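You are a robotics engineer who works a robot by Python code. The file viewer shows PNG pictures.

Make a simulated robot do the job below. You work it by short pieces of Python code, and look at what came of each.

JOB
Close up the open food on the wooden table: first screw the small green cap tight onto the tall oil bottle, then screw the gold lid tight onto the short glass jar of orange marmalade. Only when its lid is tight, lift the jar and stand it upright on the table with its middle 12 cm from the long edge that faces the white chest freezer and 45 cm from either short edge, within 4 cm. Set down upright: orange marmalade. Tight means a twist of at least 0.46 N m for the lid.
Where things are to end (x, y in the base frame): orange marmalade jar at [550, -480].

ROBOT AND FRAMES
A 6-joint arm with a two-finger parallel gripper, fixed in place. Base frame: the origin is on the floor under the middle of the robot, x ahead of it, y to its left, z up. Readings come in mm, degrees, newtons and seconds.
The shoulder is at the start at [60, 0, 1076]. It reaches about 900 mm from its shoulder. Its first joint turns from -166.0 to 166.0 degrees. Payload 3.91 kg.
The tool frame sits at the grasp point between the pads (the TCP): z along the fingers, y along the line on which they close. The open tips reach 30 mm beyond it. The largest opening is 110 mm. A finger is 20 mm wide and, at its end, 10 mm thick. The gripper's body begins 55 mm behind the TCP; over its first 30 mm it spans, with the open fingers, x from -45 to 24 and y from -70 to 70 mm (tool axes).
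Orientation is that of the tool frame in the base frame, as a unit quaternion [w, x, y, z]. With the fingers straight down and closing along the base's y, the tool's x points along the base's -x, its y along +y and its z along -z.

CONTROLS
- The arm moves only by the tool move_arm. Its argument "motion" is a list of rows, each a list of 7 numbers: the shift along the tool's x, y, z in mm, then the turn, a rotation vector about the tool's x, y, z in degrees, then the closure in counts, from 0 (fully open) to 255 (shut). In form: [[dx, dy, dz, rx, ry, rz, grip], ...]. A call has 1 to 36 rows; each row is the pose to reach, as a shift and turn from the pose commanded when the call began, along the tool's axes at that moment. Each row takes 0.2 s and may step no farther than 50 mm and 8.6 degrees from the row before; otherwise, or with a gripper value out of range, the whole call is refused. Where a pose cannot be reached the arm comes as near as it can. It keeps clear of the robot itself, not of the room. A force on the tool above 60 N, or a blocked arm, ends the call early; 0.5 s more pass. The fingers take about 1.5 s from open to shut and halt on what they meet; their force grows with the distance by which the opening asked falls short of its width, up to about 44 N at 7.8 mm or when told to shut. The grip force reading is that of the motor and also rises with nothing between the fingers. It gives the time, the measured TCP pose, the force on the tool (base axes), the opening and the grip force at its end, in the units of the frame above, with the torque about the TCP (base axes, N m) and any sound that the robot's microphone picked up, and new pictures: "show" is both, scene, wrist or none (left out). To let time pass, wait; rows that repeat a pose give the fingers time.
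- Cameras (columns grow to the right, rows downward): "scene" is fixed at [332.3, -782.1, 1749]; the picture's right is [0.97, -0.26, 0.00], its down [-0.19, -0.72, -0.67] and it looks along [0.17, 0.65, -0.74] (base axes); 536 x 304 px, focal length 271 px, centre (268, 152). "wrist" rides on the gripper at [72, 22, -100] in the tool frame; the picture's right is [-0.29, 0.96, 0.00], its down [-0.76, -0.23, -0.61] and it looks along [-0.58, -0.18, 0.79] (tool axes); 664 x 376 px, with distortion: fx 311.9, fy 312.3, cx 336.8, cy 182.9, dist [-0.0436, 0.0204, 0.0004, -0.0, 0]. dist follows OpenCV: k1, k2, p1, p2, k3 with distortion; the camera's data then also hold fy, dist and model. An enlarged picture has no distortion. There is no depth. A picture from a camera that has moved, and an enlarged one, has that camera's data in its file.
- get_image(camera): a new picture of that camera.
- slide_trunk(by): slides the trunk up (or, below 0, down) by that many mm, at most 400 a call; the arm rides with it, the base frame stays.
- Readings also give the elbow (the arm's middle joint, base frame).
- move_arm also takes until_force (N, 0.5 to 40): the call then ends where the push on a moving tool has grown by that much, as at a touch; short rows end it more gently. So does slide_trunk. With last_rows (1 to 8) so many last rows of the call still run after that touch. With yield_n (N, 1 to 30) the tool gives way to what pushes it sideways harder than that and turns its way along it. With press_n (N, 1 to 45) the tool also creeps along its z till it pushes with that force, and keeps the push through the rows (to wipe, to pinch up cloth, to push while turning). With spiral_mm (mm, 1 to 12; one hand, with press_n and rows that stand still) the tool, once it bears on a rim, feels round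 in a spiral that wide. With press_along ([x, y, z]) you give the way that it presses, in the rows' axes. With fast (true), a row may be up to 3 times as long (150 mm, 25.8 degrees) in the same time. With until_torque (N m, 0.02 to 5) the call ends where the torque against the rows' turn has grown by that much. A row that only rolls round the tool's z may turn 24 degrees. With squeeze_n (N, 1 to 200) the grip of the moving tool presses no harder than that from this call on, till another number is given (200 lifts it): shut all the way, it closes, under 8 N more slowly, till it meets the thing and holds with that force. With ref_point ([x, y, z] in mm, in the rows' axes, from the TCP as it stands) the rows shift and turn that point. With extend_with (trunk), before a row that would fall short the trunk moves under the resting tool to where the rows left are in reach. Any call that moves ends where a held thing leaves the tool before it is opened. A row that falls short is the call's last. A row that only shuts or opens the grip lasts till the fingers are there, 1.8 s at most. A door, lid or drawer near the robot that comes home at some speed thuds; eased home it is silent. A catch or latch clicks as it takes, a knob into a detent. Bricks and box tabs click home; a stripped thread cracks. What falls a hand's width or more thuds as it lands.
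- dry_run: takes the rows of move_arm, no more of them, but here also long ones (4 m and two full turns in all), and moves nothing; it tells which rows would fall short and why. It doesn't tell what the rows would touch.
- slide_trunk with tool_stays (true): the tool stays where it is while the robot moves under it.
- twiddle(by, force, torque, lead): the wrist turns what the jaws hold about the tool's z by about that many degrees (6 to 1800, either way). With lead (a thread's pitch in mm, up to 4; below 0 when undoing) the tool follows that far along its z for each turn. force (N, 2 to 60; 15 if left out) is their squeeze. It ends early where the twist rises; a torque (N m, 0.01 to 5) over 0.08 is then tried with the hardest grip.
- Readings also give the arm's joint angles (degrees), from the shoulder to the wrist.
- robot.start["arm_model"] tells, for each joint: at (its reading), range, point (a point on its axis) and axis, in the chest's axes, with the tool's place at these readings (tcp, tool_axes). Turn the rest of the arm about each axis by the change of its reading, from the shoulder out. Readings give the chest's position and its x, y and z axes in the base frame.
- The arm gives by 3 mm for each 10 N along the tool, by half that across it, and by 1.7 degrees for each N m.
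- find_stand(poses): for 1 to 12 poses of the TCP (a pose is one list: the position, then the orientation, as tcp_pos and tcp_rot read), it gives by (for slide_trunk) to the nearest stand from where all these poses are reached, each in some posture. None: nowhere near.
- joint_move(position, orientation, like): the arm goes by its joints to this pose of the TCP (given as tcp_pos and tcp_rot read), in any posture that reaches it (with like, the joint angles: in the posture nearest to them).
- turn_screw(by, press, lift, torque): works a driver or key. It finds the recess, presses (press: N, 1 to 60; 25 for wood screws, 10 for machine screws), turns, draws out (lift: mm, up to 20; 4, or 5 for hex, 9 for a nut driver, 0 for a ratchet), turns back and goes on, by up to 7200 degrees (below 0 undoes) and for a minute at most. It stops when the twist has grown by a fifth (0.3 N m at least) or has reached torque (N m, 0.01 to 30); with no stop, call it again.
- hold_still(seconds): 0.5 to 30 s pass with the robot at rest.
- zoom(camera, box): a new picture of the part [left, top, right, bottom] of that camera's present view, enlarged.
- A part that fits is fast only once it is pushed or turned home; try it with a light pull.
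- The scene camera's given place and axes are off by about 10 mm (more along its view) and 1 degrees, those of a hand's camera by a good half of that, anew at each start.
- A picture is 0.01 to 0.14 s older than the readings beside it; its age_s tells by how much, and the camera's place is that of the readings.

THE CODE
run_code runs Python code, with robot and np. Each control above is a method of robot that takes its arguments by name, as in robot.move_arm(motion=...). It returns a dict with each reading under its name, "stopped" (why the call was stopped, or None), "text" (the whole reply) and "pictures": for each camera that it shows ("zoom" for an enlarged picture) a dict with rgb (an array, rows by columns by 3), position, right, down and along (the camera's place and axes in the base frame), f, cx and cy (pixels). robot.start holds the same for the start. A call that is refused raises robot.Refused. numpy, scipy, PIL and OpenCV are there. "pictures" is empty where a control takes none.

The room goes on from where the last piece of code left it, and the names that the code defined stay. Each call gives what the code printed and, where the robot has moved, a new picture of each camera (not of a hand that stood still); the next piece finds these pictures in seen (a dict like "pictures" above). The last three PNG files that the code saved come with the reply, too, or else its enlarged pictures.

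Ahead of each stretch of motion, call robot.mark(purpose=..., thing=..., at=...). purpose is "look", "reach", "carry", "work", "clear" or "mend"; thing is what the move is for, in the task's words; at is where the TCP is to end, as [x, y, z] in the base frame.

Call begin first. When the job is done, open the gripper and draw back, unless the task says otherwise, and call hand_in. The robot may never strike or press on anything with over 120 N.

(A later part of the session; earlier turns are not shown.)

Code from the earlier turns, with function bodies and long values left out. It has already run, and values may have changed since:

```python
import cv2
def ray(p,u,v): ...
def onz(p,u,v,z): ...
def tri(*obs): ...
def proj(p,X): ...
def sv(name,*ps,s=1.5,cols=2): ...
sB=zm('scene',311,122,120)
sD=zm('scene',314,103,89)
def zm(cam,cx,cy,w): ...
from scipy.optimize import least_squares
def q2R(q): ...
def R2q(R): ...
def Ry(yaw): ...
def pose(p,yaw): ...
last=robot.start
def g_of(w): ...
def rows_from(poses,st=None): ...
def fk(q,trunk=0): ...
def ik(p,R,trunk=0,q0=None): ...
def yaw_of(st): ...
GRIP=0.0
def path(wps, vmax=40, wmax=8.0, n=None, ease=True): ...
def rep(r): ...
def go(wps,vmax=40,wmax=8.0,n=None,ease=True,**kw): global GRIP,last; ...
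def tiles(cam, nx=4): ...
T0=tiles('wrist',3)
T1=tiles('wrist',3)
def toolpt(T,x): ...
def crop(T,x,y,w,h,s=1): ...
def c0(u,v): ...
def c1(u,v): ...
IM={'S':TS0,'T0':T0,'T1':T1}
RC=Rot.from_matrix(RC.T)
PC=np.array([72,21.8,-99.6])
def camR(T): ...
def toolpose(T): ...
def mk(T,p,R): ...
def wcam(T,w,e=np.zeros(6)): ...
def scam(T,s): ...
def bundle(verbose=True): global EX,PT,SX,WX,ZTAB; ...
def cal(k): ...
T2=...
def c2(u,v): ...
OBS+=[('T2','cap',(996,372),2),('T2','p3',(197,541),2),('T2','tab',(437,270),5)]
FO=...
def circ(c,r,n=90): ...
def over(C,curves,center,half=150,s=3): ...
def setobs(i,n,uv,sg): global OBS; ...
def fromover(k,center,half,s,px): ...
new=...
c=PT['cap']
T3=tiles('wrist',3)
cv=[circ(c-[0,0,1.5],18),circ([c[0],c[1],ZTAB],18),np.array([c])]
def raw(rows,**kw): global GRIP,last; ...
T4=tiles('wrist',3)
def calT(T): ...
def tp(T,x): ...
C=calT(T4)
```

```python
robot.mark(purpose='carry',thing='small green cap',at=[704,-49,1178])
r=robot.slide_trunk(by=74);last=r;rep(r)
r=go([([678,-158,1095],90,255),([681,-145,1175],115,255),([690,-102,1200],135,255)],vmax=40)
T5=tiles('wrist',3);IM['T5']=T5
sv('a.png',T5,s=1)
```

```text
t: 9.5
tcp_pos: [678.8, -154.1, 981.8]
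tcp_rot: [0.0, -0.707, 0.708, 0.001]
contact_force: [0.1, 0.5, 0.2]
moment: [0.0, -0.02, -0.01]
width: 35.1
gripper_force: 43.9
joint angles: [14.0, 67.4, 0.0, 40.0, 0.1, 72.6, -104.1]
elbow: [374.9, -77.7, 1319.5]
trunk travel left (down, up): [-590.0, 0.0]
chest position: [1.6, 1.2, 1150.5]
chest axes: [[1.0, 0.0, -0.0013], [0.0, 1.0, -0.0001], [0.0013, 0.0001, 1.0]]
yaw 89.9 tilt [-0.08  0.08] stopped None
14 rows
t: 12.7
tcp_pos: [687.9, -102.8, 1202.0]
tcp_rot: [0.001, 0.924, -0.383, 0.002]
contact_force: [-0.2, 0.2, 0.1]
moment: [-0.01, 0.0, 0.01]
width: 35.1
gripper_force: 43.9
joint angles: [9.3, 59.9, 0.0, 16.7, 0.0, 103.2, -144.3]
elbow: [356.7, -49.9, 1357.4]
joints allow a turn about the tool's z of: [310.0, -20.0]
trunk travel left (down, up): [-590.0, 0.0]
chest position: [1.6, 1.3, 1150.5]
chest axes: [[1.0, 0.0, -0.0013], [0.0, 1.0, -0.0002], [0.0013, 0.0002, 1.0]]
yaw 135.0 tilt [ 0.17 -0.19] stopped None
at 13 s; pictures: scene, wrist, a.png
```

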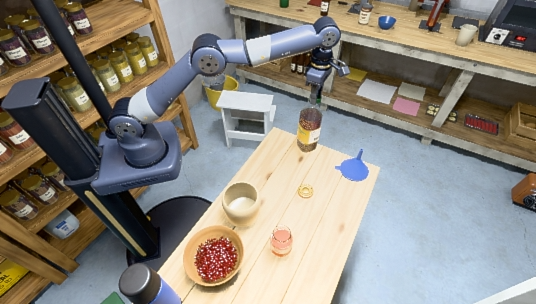

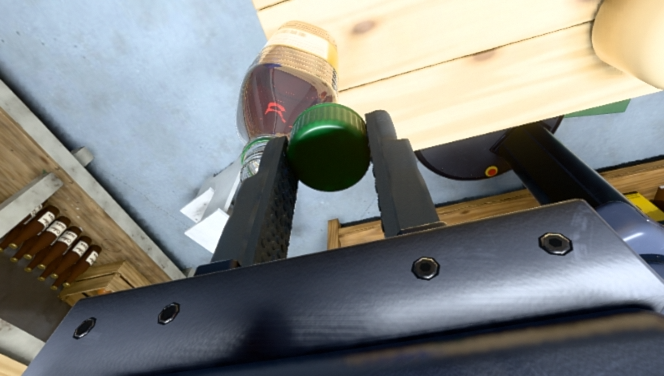

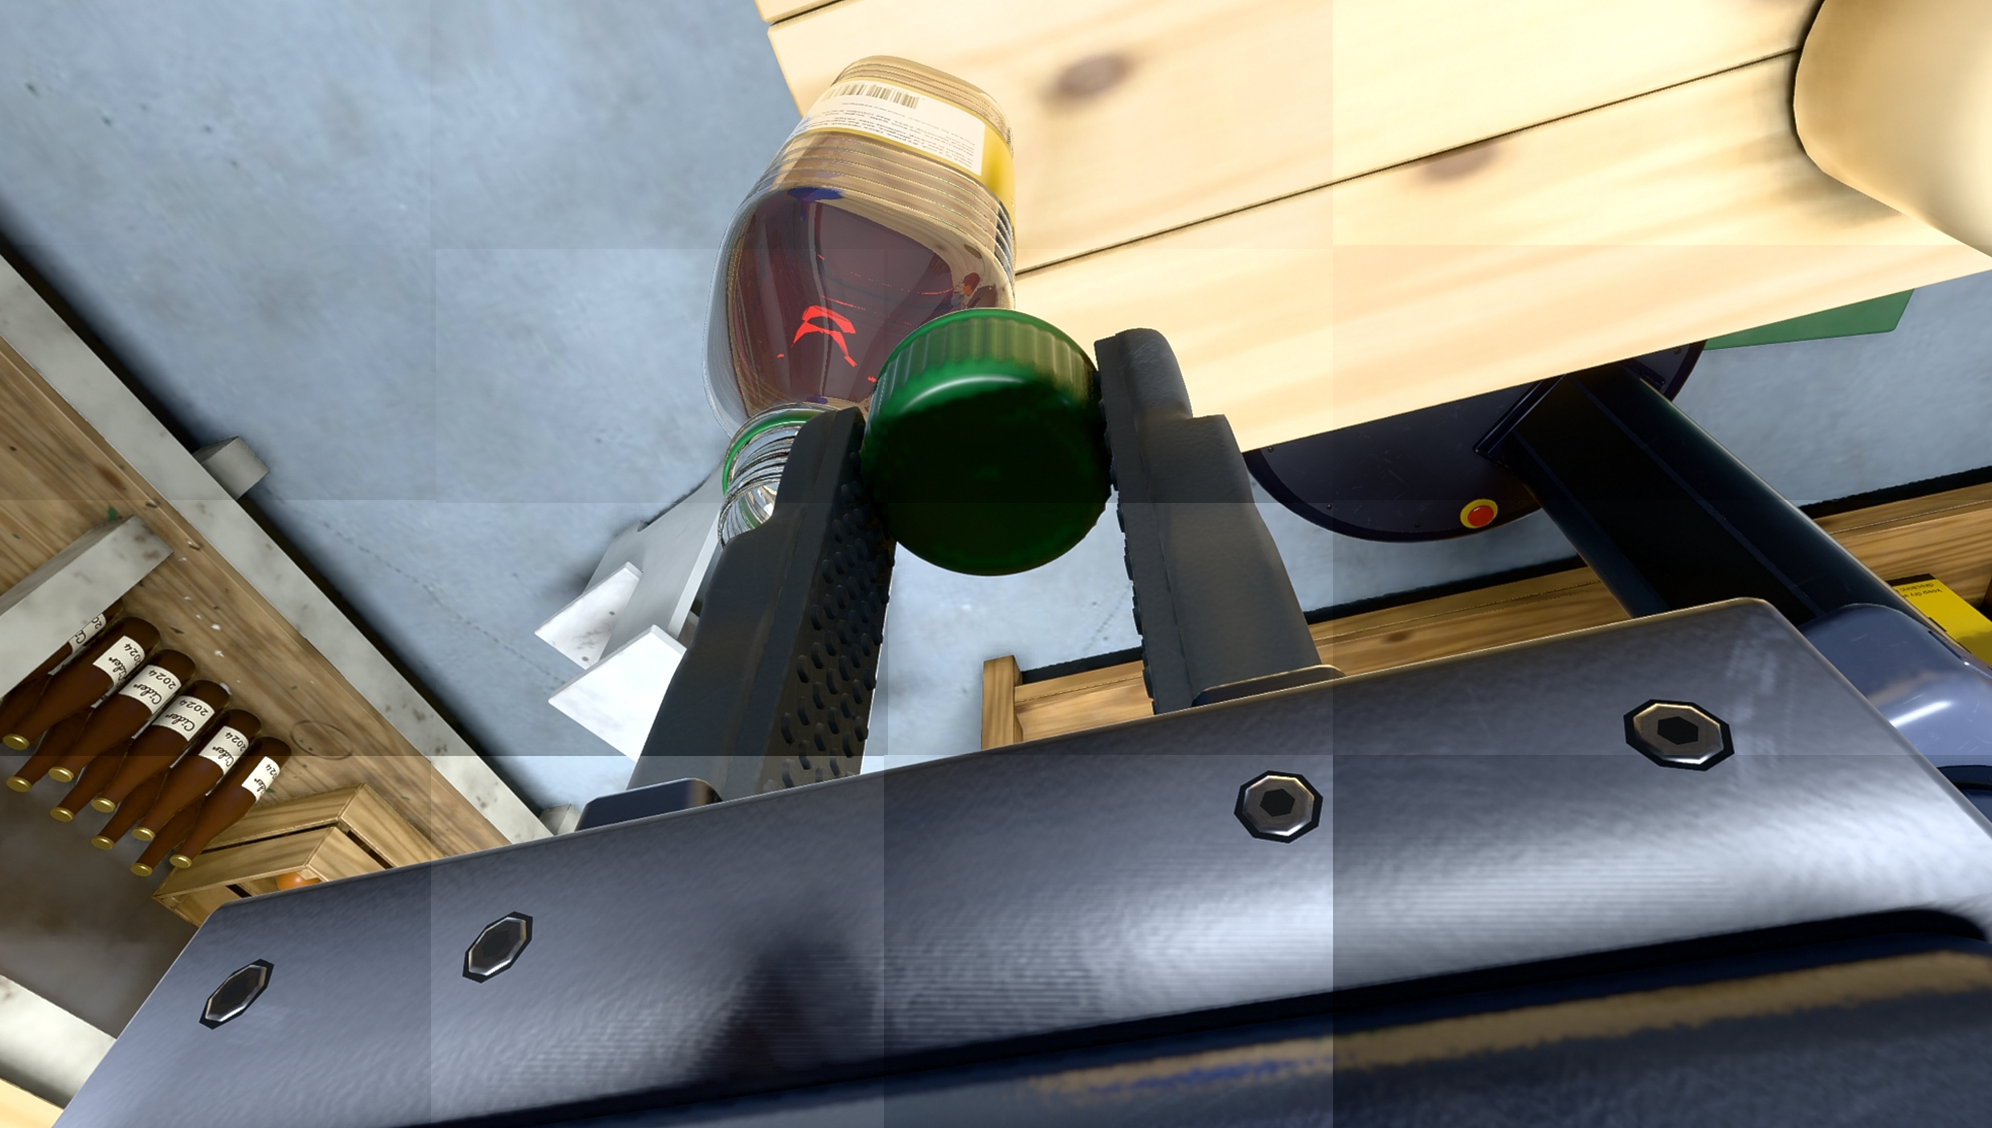

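```python
OBS+=[('T5','p2',(768,25),2),('T5','knot',(1093,78),3),('T5','k2',(1457,158),6),('T3','cap',(984,483),2)]
bundle(False)
TS5=tiles('scene',4)
sN=zm('scene',314,97,89);wN=zm('wrist',262,160,110)
sv('a.png',crop(sN,188,72,160,160,6),crop(T5,690,380,192,192,5),s=1)
```

```text
rms 0.4029892151827493 wrist [-4.36  0.58  4.77 -0.31  0.5  -0.51] [0.43 0.42 0.55 0.12 0.11 0.18] scene [-1.52 -5.91  5.59 -0.56  0.41 -0.53] table 876.9208391350654 1.291253665180983
at 13 s; pictures: a.png
```

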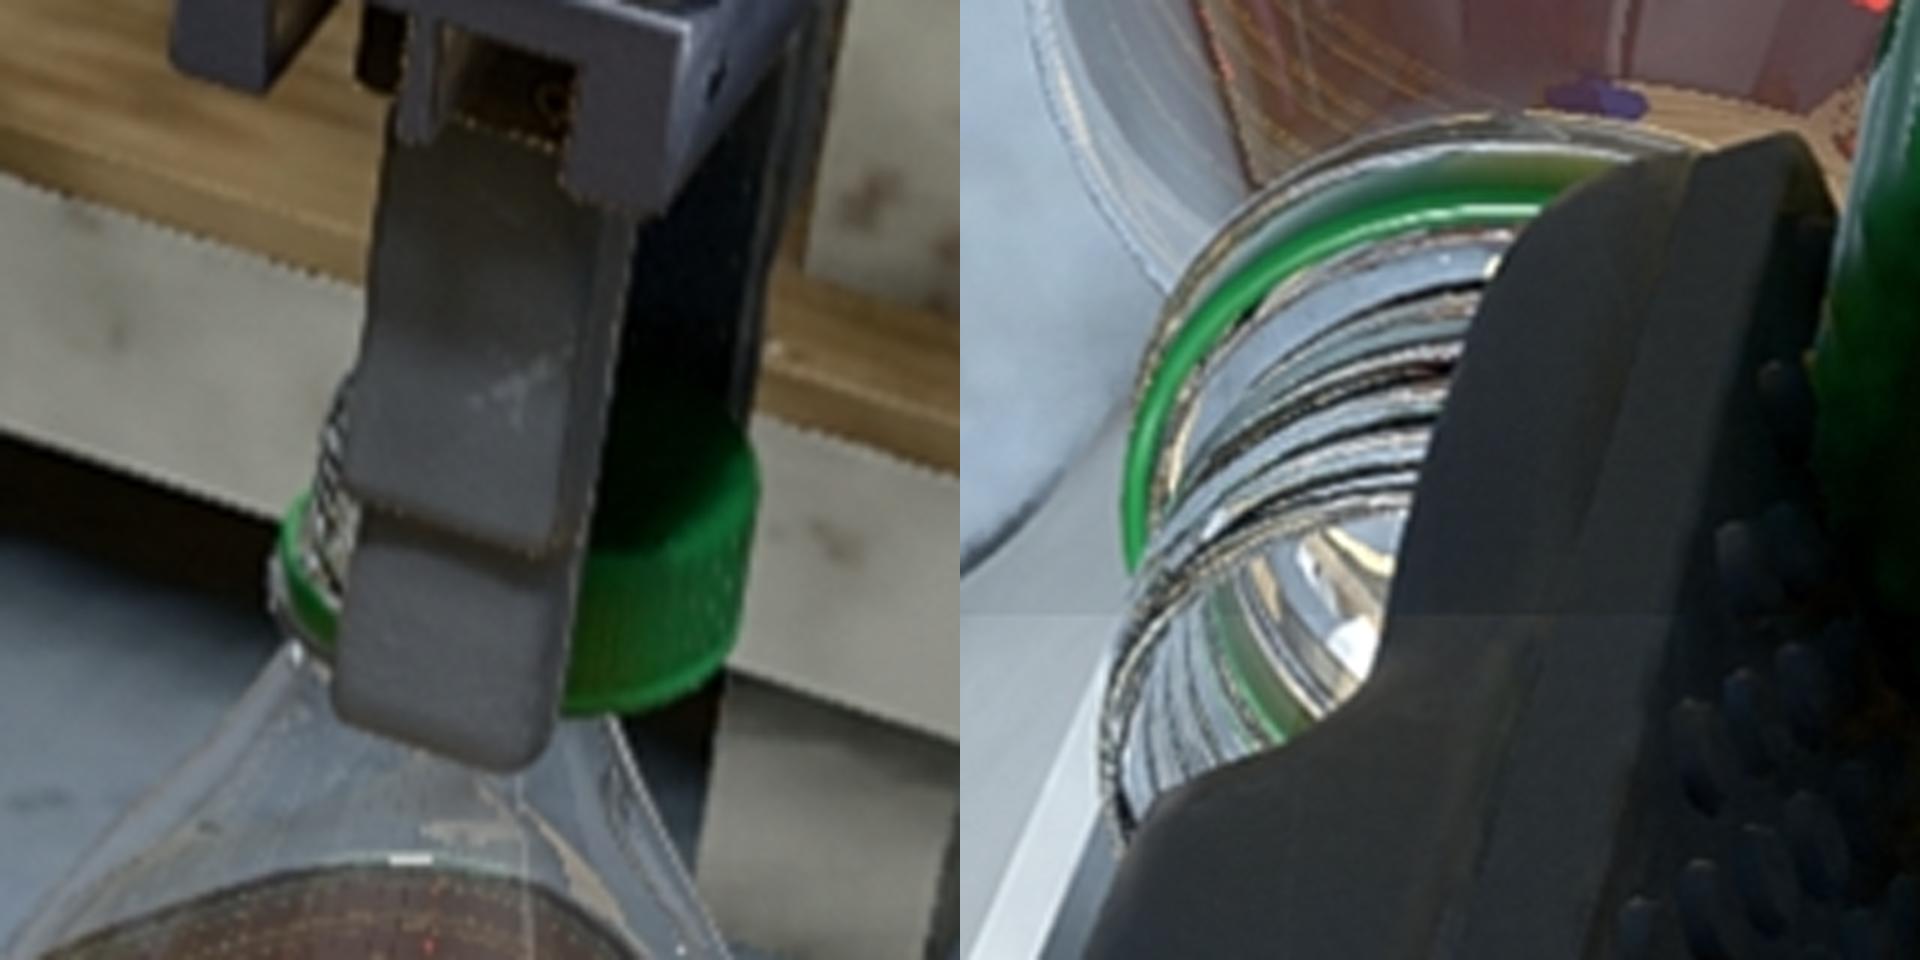

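```python
sv('a.png',crop(sD,218,80,96,96,10),s=1)
def fitcirc(obs,x0,r0=None):
    # obs: list of (cam, pixels); horizontal circle
    def f(x):
        r=[]
        for C,P in obs:
            q=proj(C,circ(x[:3],r0 or x[3],1500))
            for p in P:
                X=onz(C,p[0],p[1],x[2]);r.append(np.linalg.norm(X[:2]-x[:2])-(r0 or x[3]))
        return np.array(r)
    s=least_squares(f,x0);return s.x,np.round(s.fun,2)
```

```text
at 13 s; pictures: a.png
```

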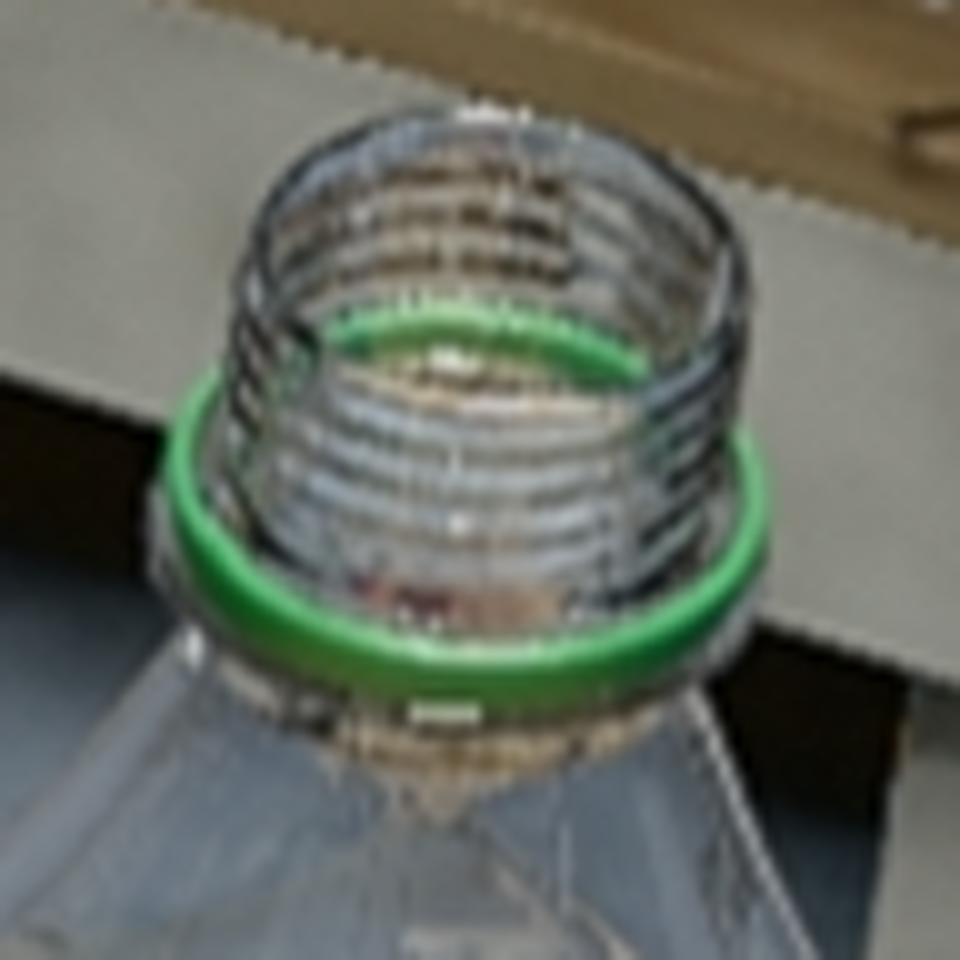

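```python
def un(P,x,y,s): return (np.array(P,float)+.5)/s-.5+[x,y]
CD=scam(sD,SX);C5=cal('T5')
ringS=un([(180,470),(205,540),(280,607),(380,650),(500,668),(620,650),(710,595),(755,510),(200,400)],218,80,10)
ringW=un([(1137-960,500),(1160-960,390),(1215-960,315),(1300-960,255),(1400-960,218),(1510-960,209)],690,380,5)
mS=un([(258,235),(300,165),(400,115),(500,108),(620,140),(710,205),(742,290),(700,365),(560,410),(400,395),(290,325)],218,80,10)
mW=un([(1105-960,720),(1130-960,630),(1200-960,560),(1300-960,513),(1400-960,497),(1115-960,810)],690,380,5)
RG,e=fitcirc([(CD,ringS),(C5,ringW)],[704,-49,1135,17]);print(RG,e)
MO,e=fitcirc([(CD,mS),(C5,mW)],[704,-49,1150,14]);print(MO,e)
cv=[circ(RG[:3],RG[3]),circ(MO[:3],MO[3])]
CN=scam(sN,SX)
capc=[tp(T5,circ([0,-.4,17.4],18)),tp(T5,circ([0,-.4,33.3],18))]
sv('a.png',over(CD,cv,MO[:3],70,5),over(C5,cv,MO[:3],140,2.5),over(CN,capc,MO[:3],100,3.5),s=1)
print(toolpose(T5)[0],EX['T5'])
```

```text
[ 704.38  -51.29 1133.22   17.39] [-0.06 -0.18 -0.22  0.    0.37  0.41  0.09  0.32  0.22 -0.01  0.07 -0.07
 -0.24 -0.28 -0.41]
[ 704.19  -51.63 1150.5    14.8 ] [-0.33 -0.29  0.32  0.46 -0.03 -0.3  -0.07  0.36  0.13  0.37 -0.1   0.02
  0.25  0.03 -0.2  -0.41 -0.2 ]
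[ 687.77 -102.1  1201.33] [-0.08  0.14  0.05  0.03  0.02  0.02]
at 13 s; pictures: a.png
```

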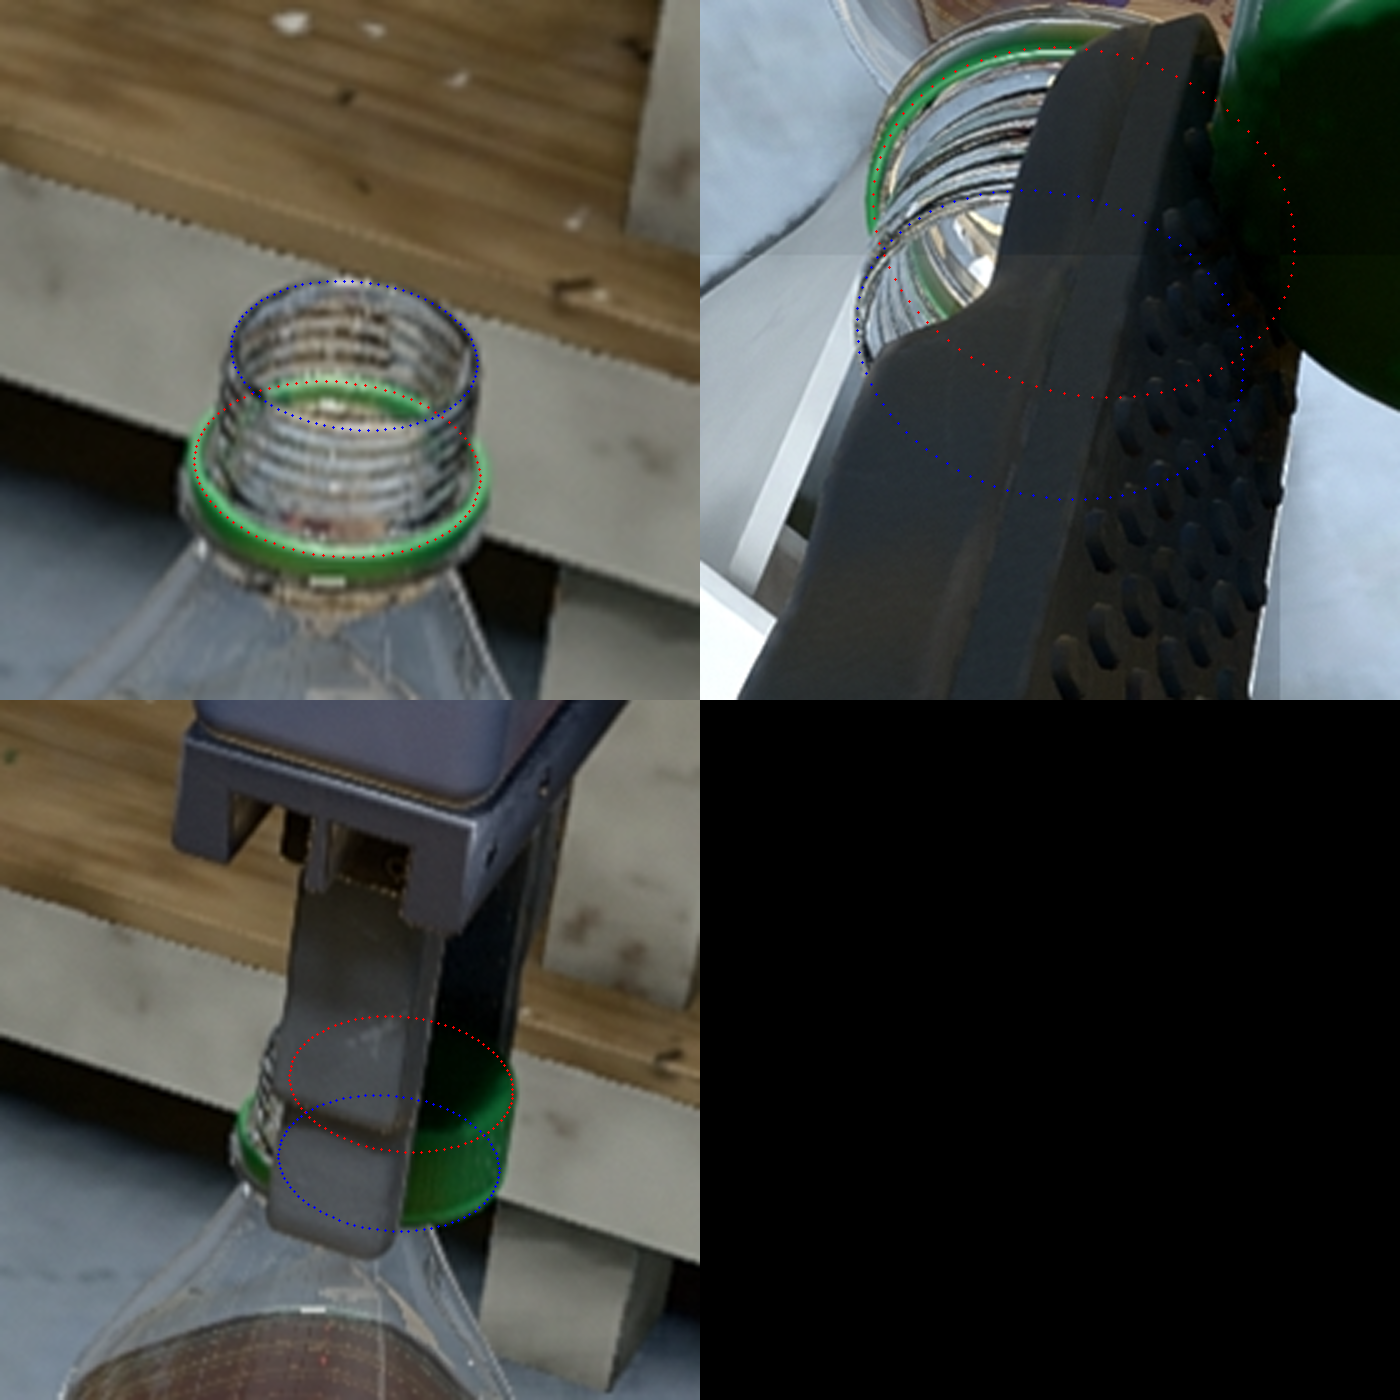

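```python
for T in (T0,T1,T2,T3,T4,T5):
    R=camR(T)*RC.inv();print(np.array(T['position'])-R.apply(PC),T['st']['tcp_pos'],np.degrees(R.apply([0,0,1])[:2]),np.degrees(q2R(T['st']['tcp_rot']).apply([0,0,1])[:2]))
def refine(T):
    global last
    p,R=toolpose(T);last=dict(last);last['tcp_pos']=list(p);last['tcp_rot']=R2q(R)
refine(T5)
r=go([([700,-65,1198],152,255),([704.2,-51.5,1190],158,255)],vmax=20)
T6=tiles('wrist',3);IM['T6']=T6;sN=zm('scene',314,97,89);CN=scam(sN,SX)
capc=[tp(T6,circ([0,-.4,33.3],18))]
sv('a.png',over(cal('T6'),cv+capc,MO[:3],220,2),over(CN,cv+capc,MO[:3],88,5),s=1)
print(toolpose(T6)[0])
```

```text
[ 398.39   -3.63 1263.4 ] [398.0, -3.0, 1263.8] [-0.   -0.02] [0. 0.]
[ 613.92 -165.66 1129.33] [614.4, -165.2, 1130.9] [-0.2 -0.1] [-0.25 -0.03]
[ 678.63 -158.7   949.54] [678.3, -159.5, 951.0] [ 0.   -0.21] [ 0.   -0.16]
[ 678.45 -153.78  910.65] [678.2, -155.0, 909.4] [0.01 0.03] [0.16 0.16]
[ 678.45 -154.41  909.93] [678.5, -154.6, 909.3] [-0.01  0.03] [0.08 0.08]
[ 687.65 -101.4  1200.66] [687.9, -102.8, 1202.0] [ 0.14 -0.13] [ 0.17 -0.19]
5 rows
t: 14.2
tcp_pos: [704.0, -49.9, 1190.5]
tcp_rot: [-0.003, 0.982, -0.19, 0.0]
contact_force: [0.1, -0.3, 0.3]
moment: [0.07, 0.01, 0.01]
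width: 35.1
gripper_force: 43.8
joint angles: [4.7, 63.1, 0.0, 12.2, 0.5, 104.5, -162.8]
elbow: [366.8, -27.2, 1342.7]
joints allow a turn about the tool's z of: [330.0, -10.0]
trunk travel left (down, up): [-590.0, 0.0]
chest position: [1.7, 1.4, 1150.5]
chest axes: [[1.0, 0.0, -0.0014], [0.0, 1.0, -0.0003], [0.0014, 0.0003, 1.0]]
yaw 158.1 tilt [0.07 0.34] stopped None
[ 704.02  -49.89 1190.47]
at 14 s; pictures: scene, wrist, a.png
```

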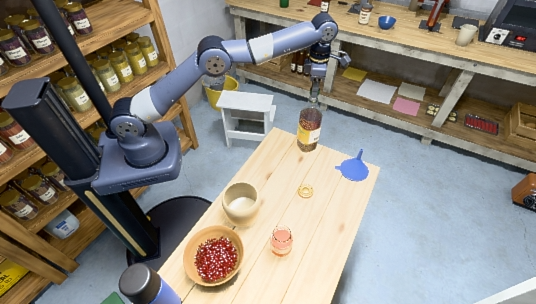

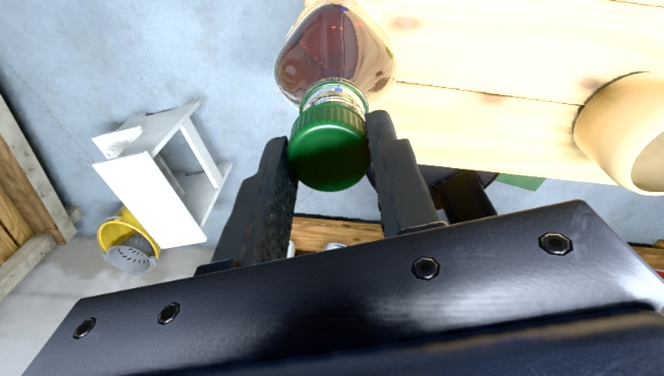

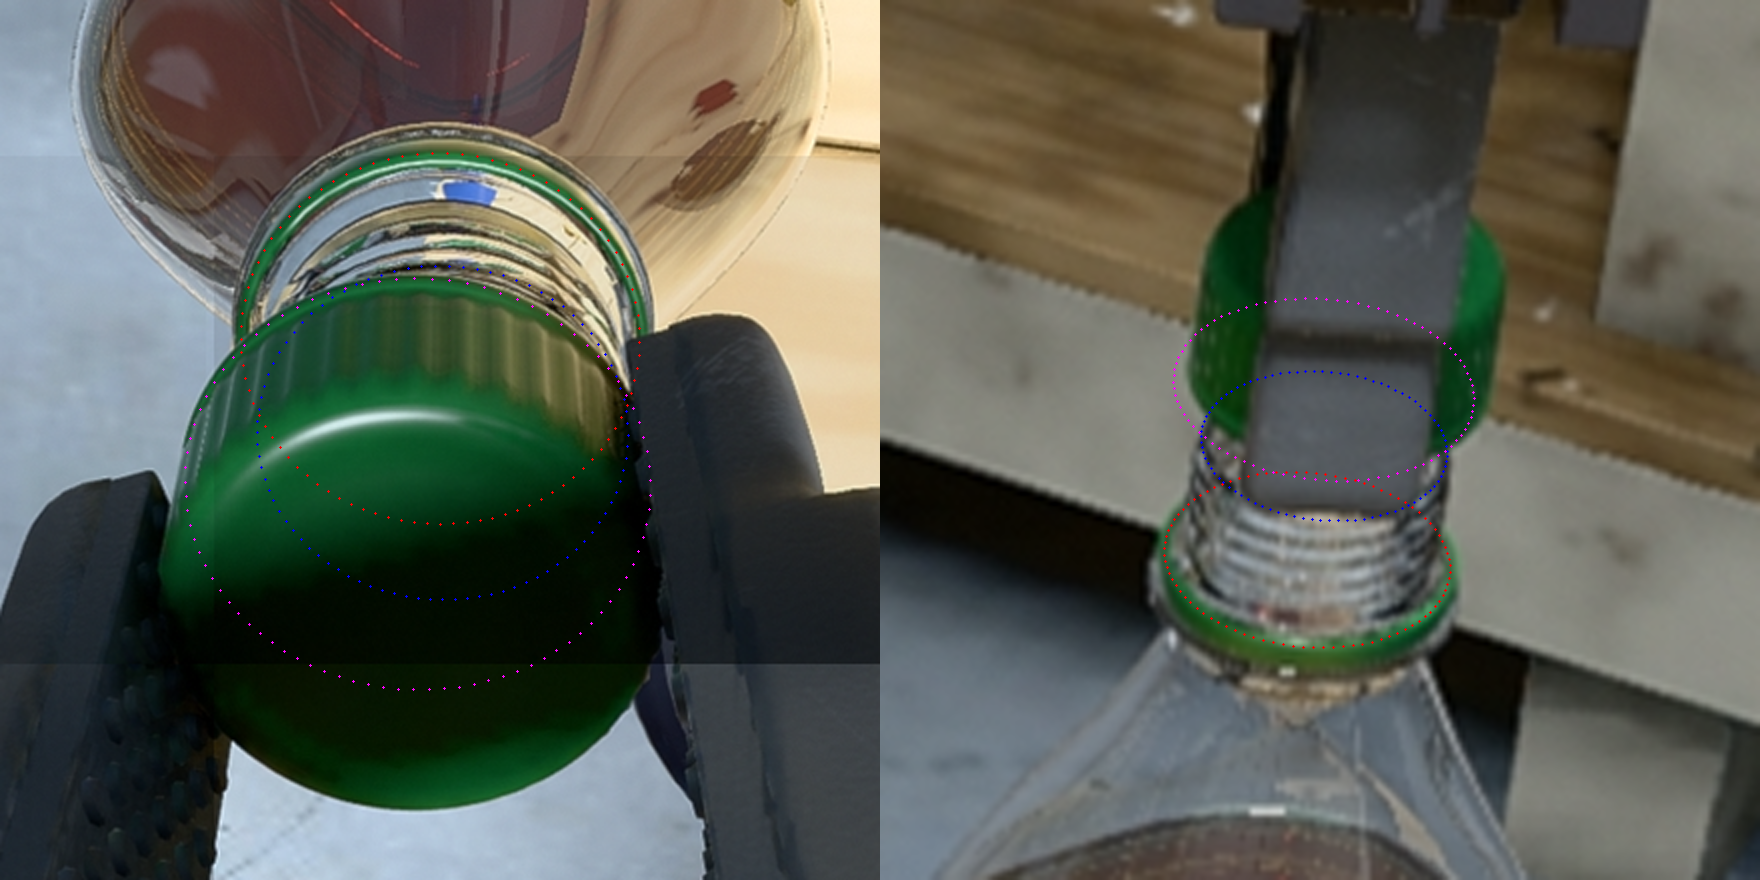

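```python
refine(T6)
p=np.array(last['tcp_pos'])+[-0.8,-1.4,0]
r=go([([p[0],p[1],1187],158,255),([p[0],p[1],1168],158,255)],vmax=2.5,ease=False,until_force=4)
def lookneck():
    global T7,sN
    T7=tiles('wrist',3);sN=zm('scene',314,97,89);sB2=zm('scene',311,122,120)
    sv('a.png',over(calT(T7),[],MO[:3],220,1.5),over(scam(sN,SX),cv[:1],MO[:3],88,3.75),crop(sB,150,84,220,220,3),crop(sB2,150,84,220,220,3),s=1)
lookneck()
```

```text
10 rows
t: 15.9
tcp_pos: [705.1, -52.5, 1182.7]
tcp_rot: [0.0, 0.982, -0.189, 0.0]
contact_force: [-0.2, 0.4, 0.4]
moment: [0.0, 0.03, 0.03]
width: 35.1
gripper_force: 44.3
joint angles: [4.8, 62.9, 0.0, 14.0, -0.1, 103.1, -163.0]
elbow: [368.8, -26.4, 1343.3]
joints allow a turn about the tool's z of: [330.0, -10.0]
trunk travel left (down, up): [-590.0, 0.0]
chest position: [1.6, 1.4, 1150.4]
chest axes: [[1.0, 0.0, -0.0013], [0.0, 1.0, -0.0003], [0.0013, 0.0003, 1.0]]
stopped in row 6: the force on the tool changed by as much as was asked; the commanded pose now lies on the row's line, as far along as the tool got
yaw 158.2 tilt [0. 0.] stopped stopped in row 6: the force on the tool changed by as much as was asked; the commanded pose now lies on the row's line, as far along as the tool got
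at 16 s; pictures: scene, wrist, a.png
```

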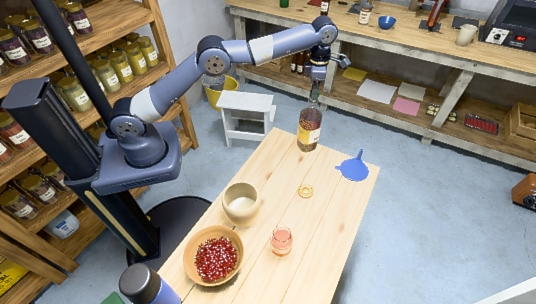

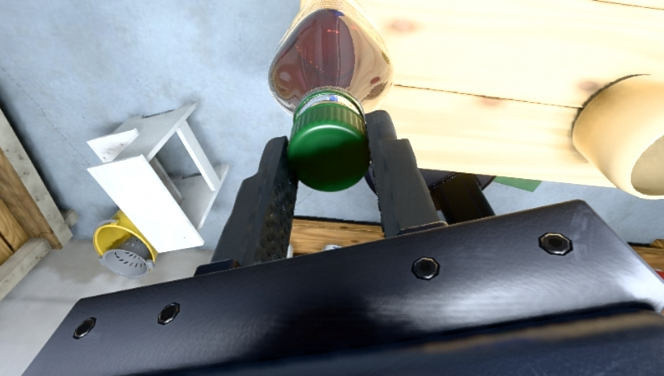

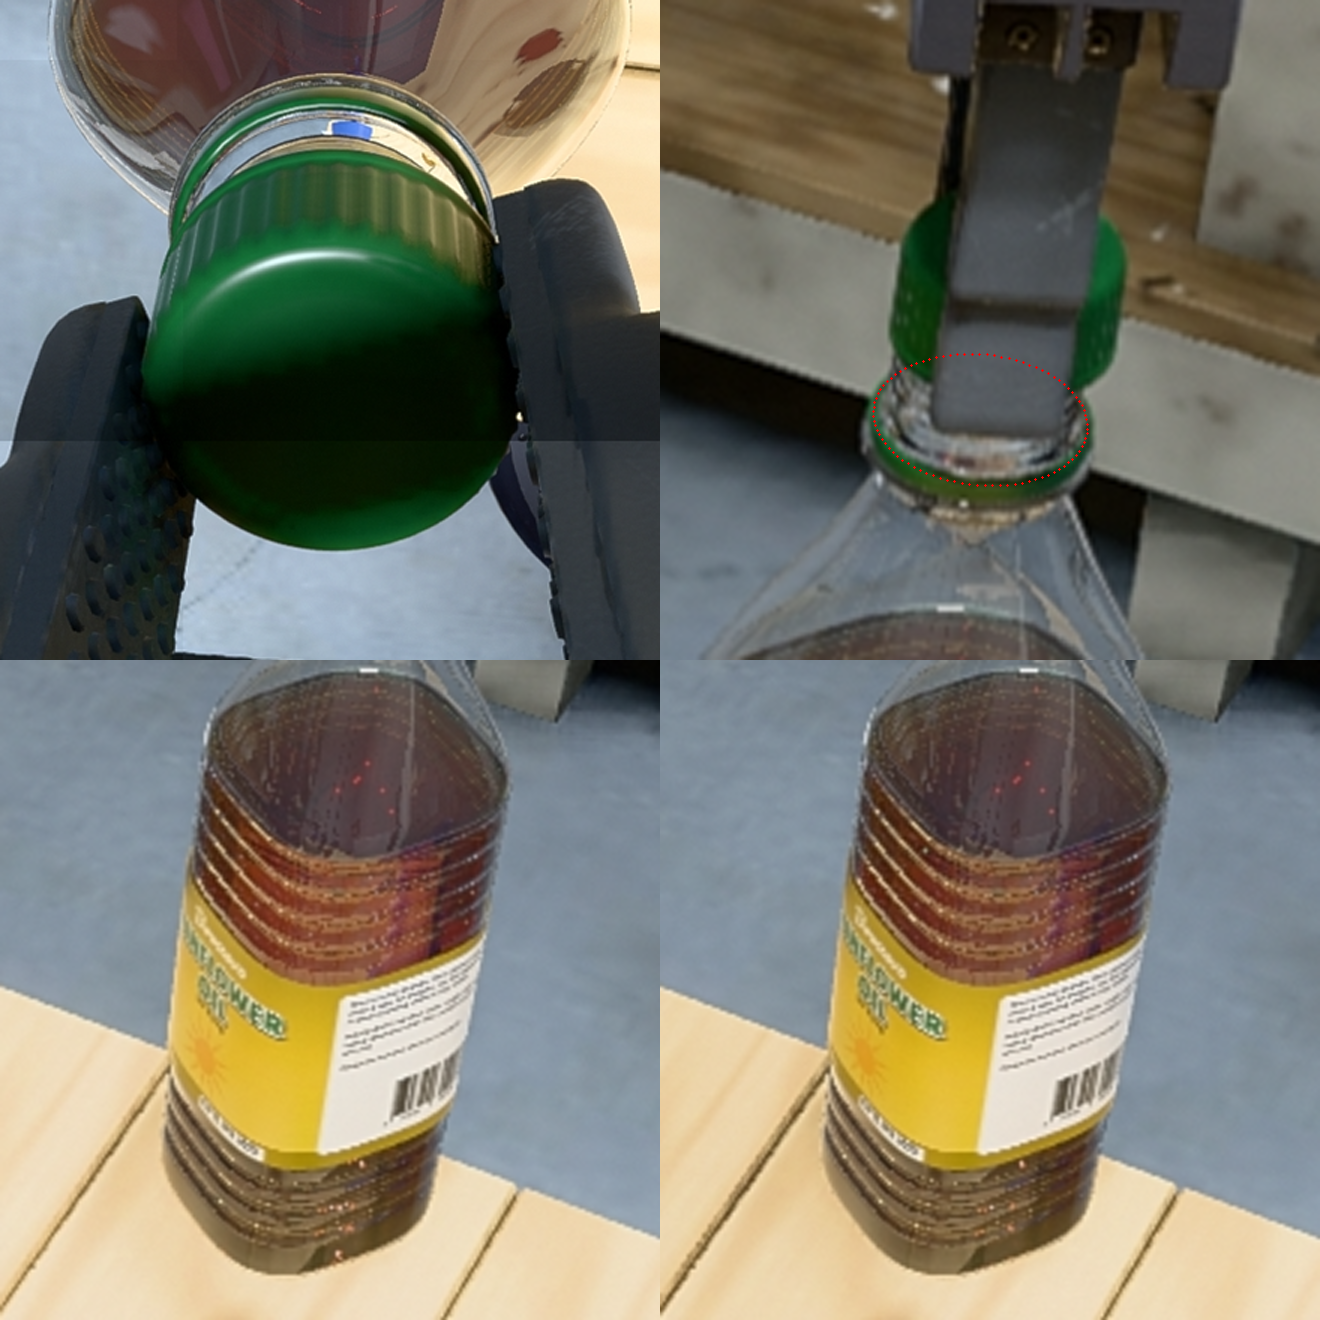

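```python
print(toolpose(T7)[0])
sv('a.png',crop(T6,850,210,300,200,3),crop(T7,850,210,300,200,3),crop(sN,218,80,100,100,9),crop(sD,218,44,100,100,9),s=1)
print(sN['cx'],sN['cy'],sD['cx'],sD['cy'])
```

```text
[ 704.67  -53.05 1183.03]
-9.0 483.2 -9.0 447.1
at 16 s; pictures: a.png
```

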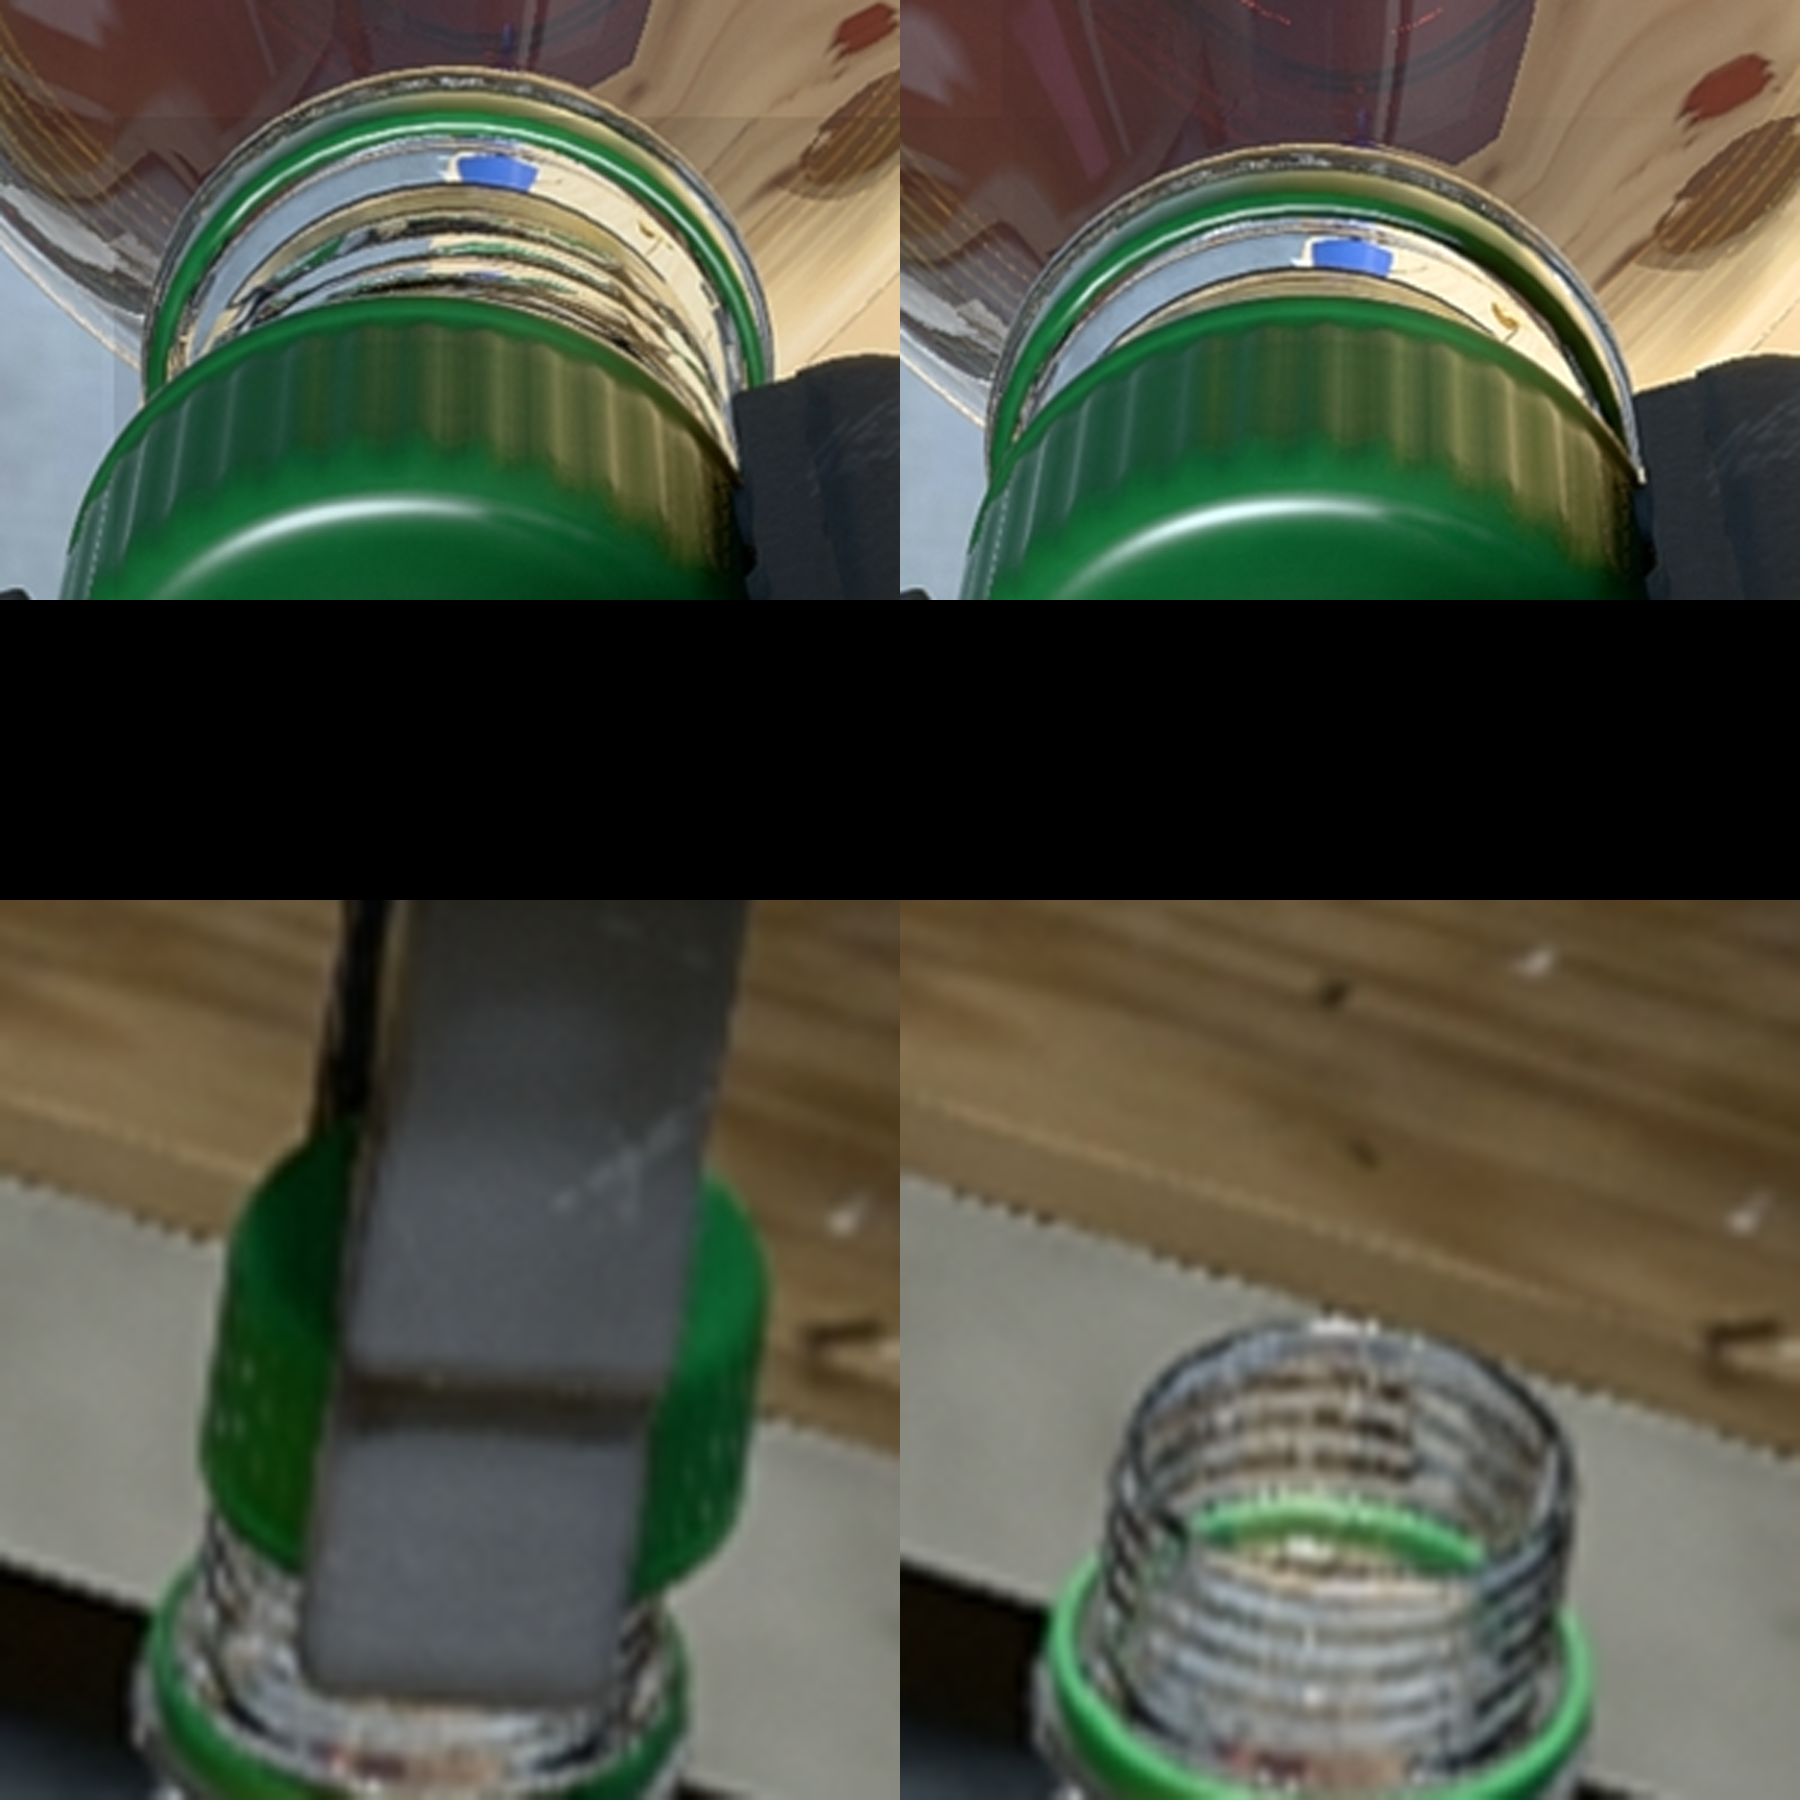

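```python
def tv(d): return q2R(last['tcp_rot']).inv().apply(d)
d=tv([-1.2,1.4,0])
r=raw([[d[0],d[1],0,0,0,0,255]]*4,press_n=5)
lookneck();print(toolpose(T7)[0])
```

```text
t: 16.9
tcp_pos: [704.1, -51.5, 1181.5]
tcp_rot: [0.0, 0.982, -0.189, 0.001]
contact_force: [0.1, -0.4, 6.3]
mean force: [0.72, -1.15, 5.77]
moment: [0.07, 0.02, 0.03]
width: 35.1
gripper_force: 44.5
joint angles: [4.6, 62.8, 0.0, 14.3, 0.0, 102.8, -162.8]
elbow: [368.6, -24.7, 1342.9]
joints allow a turn about the tool's z of: [330.0, -10.0]
trunk travel left (down, up): [-590.0, 0.0]
chest position: [1.2, 1.3, 1150.5]
chest axes: [[1.0, -0.0001, -0.001], [0.0001, 1.0, -0.0002], [0.001, 0.0002, 1.0]]
yaw 158.2 tilt [ 0.11 -0.02] stopped None
[ 704.45  -51.17 1181.37]
at 17 s; pictures: scene, wrist, a.png
```

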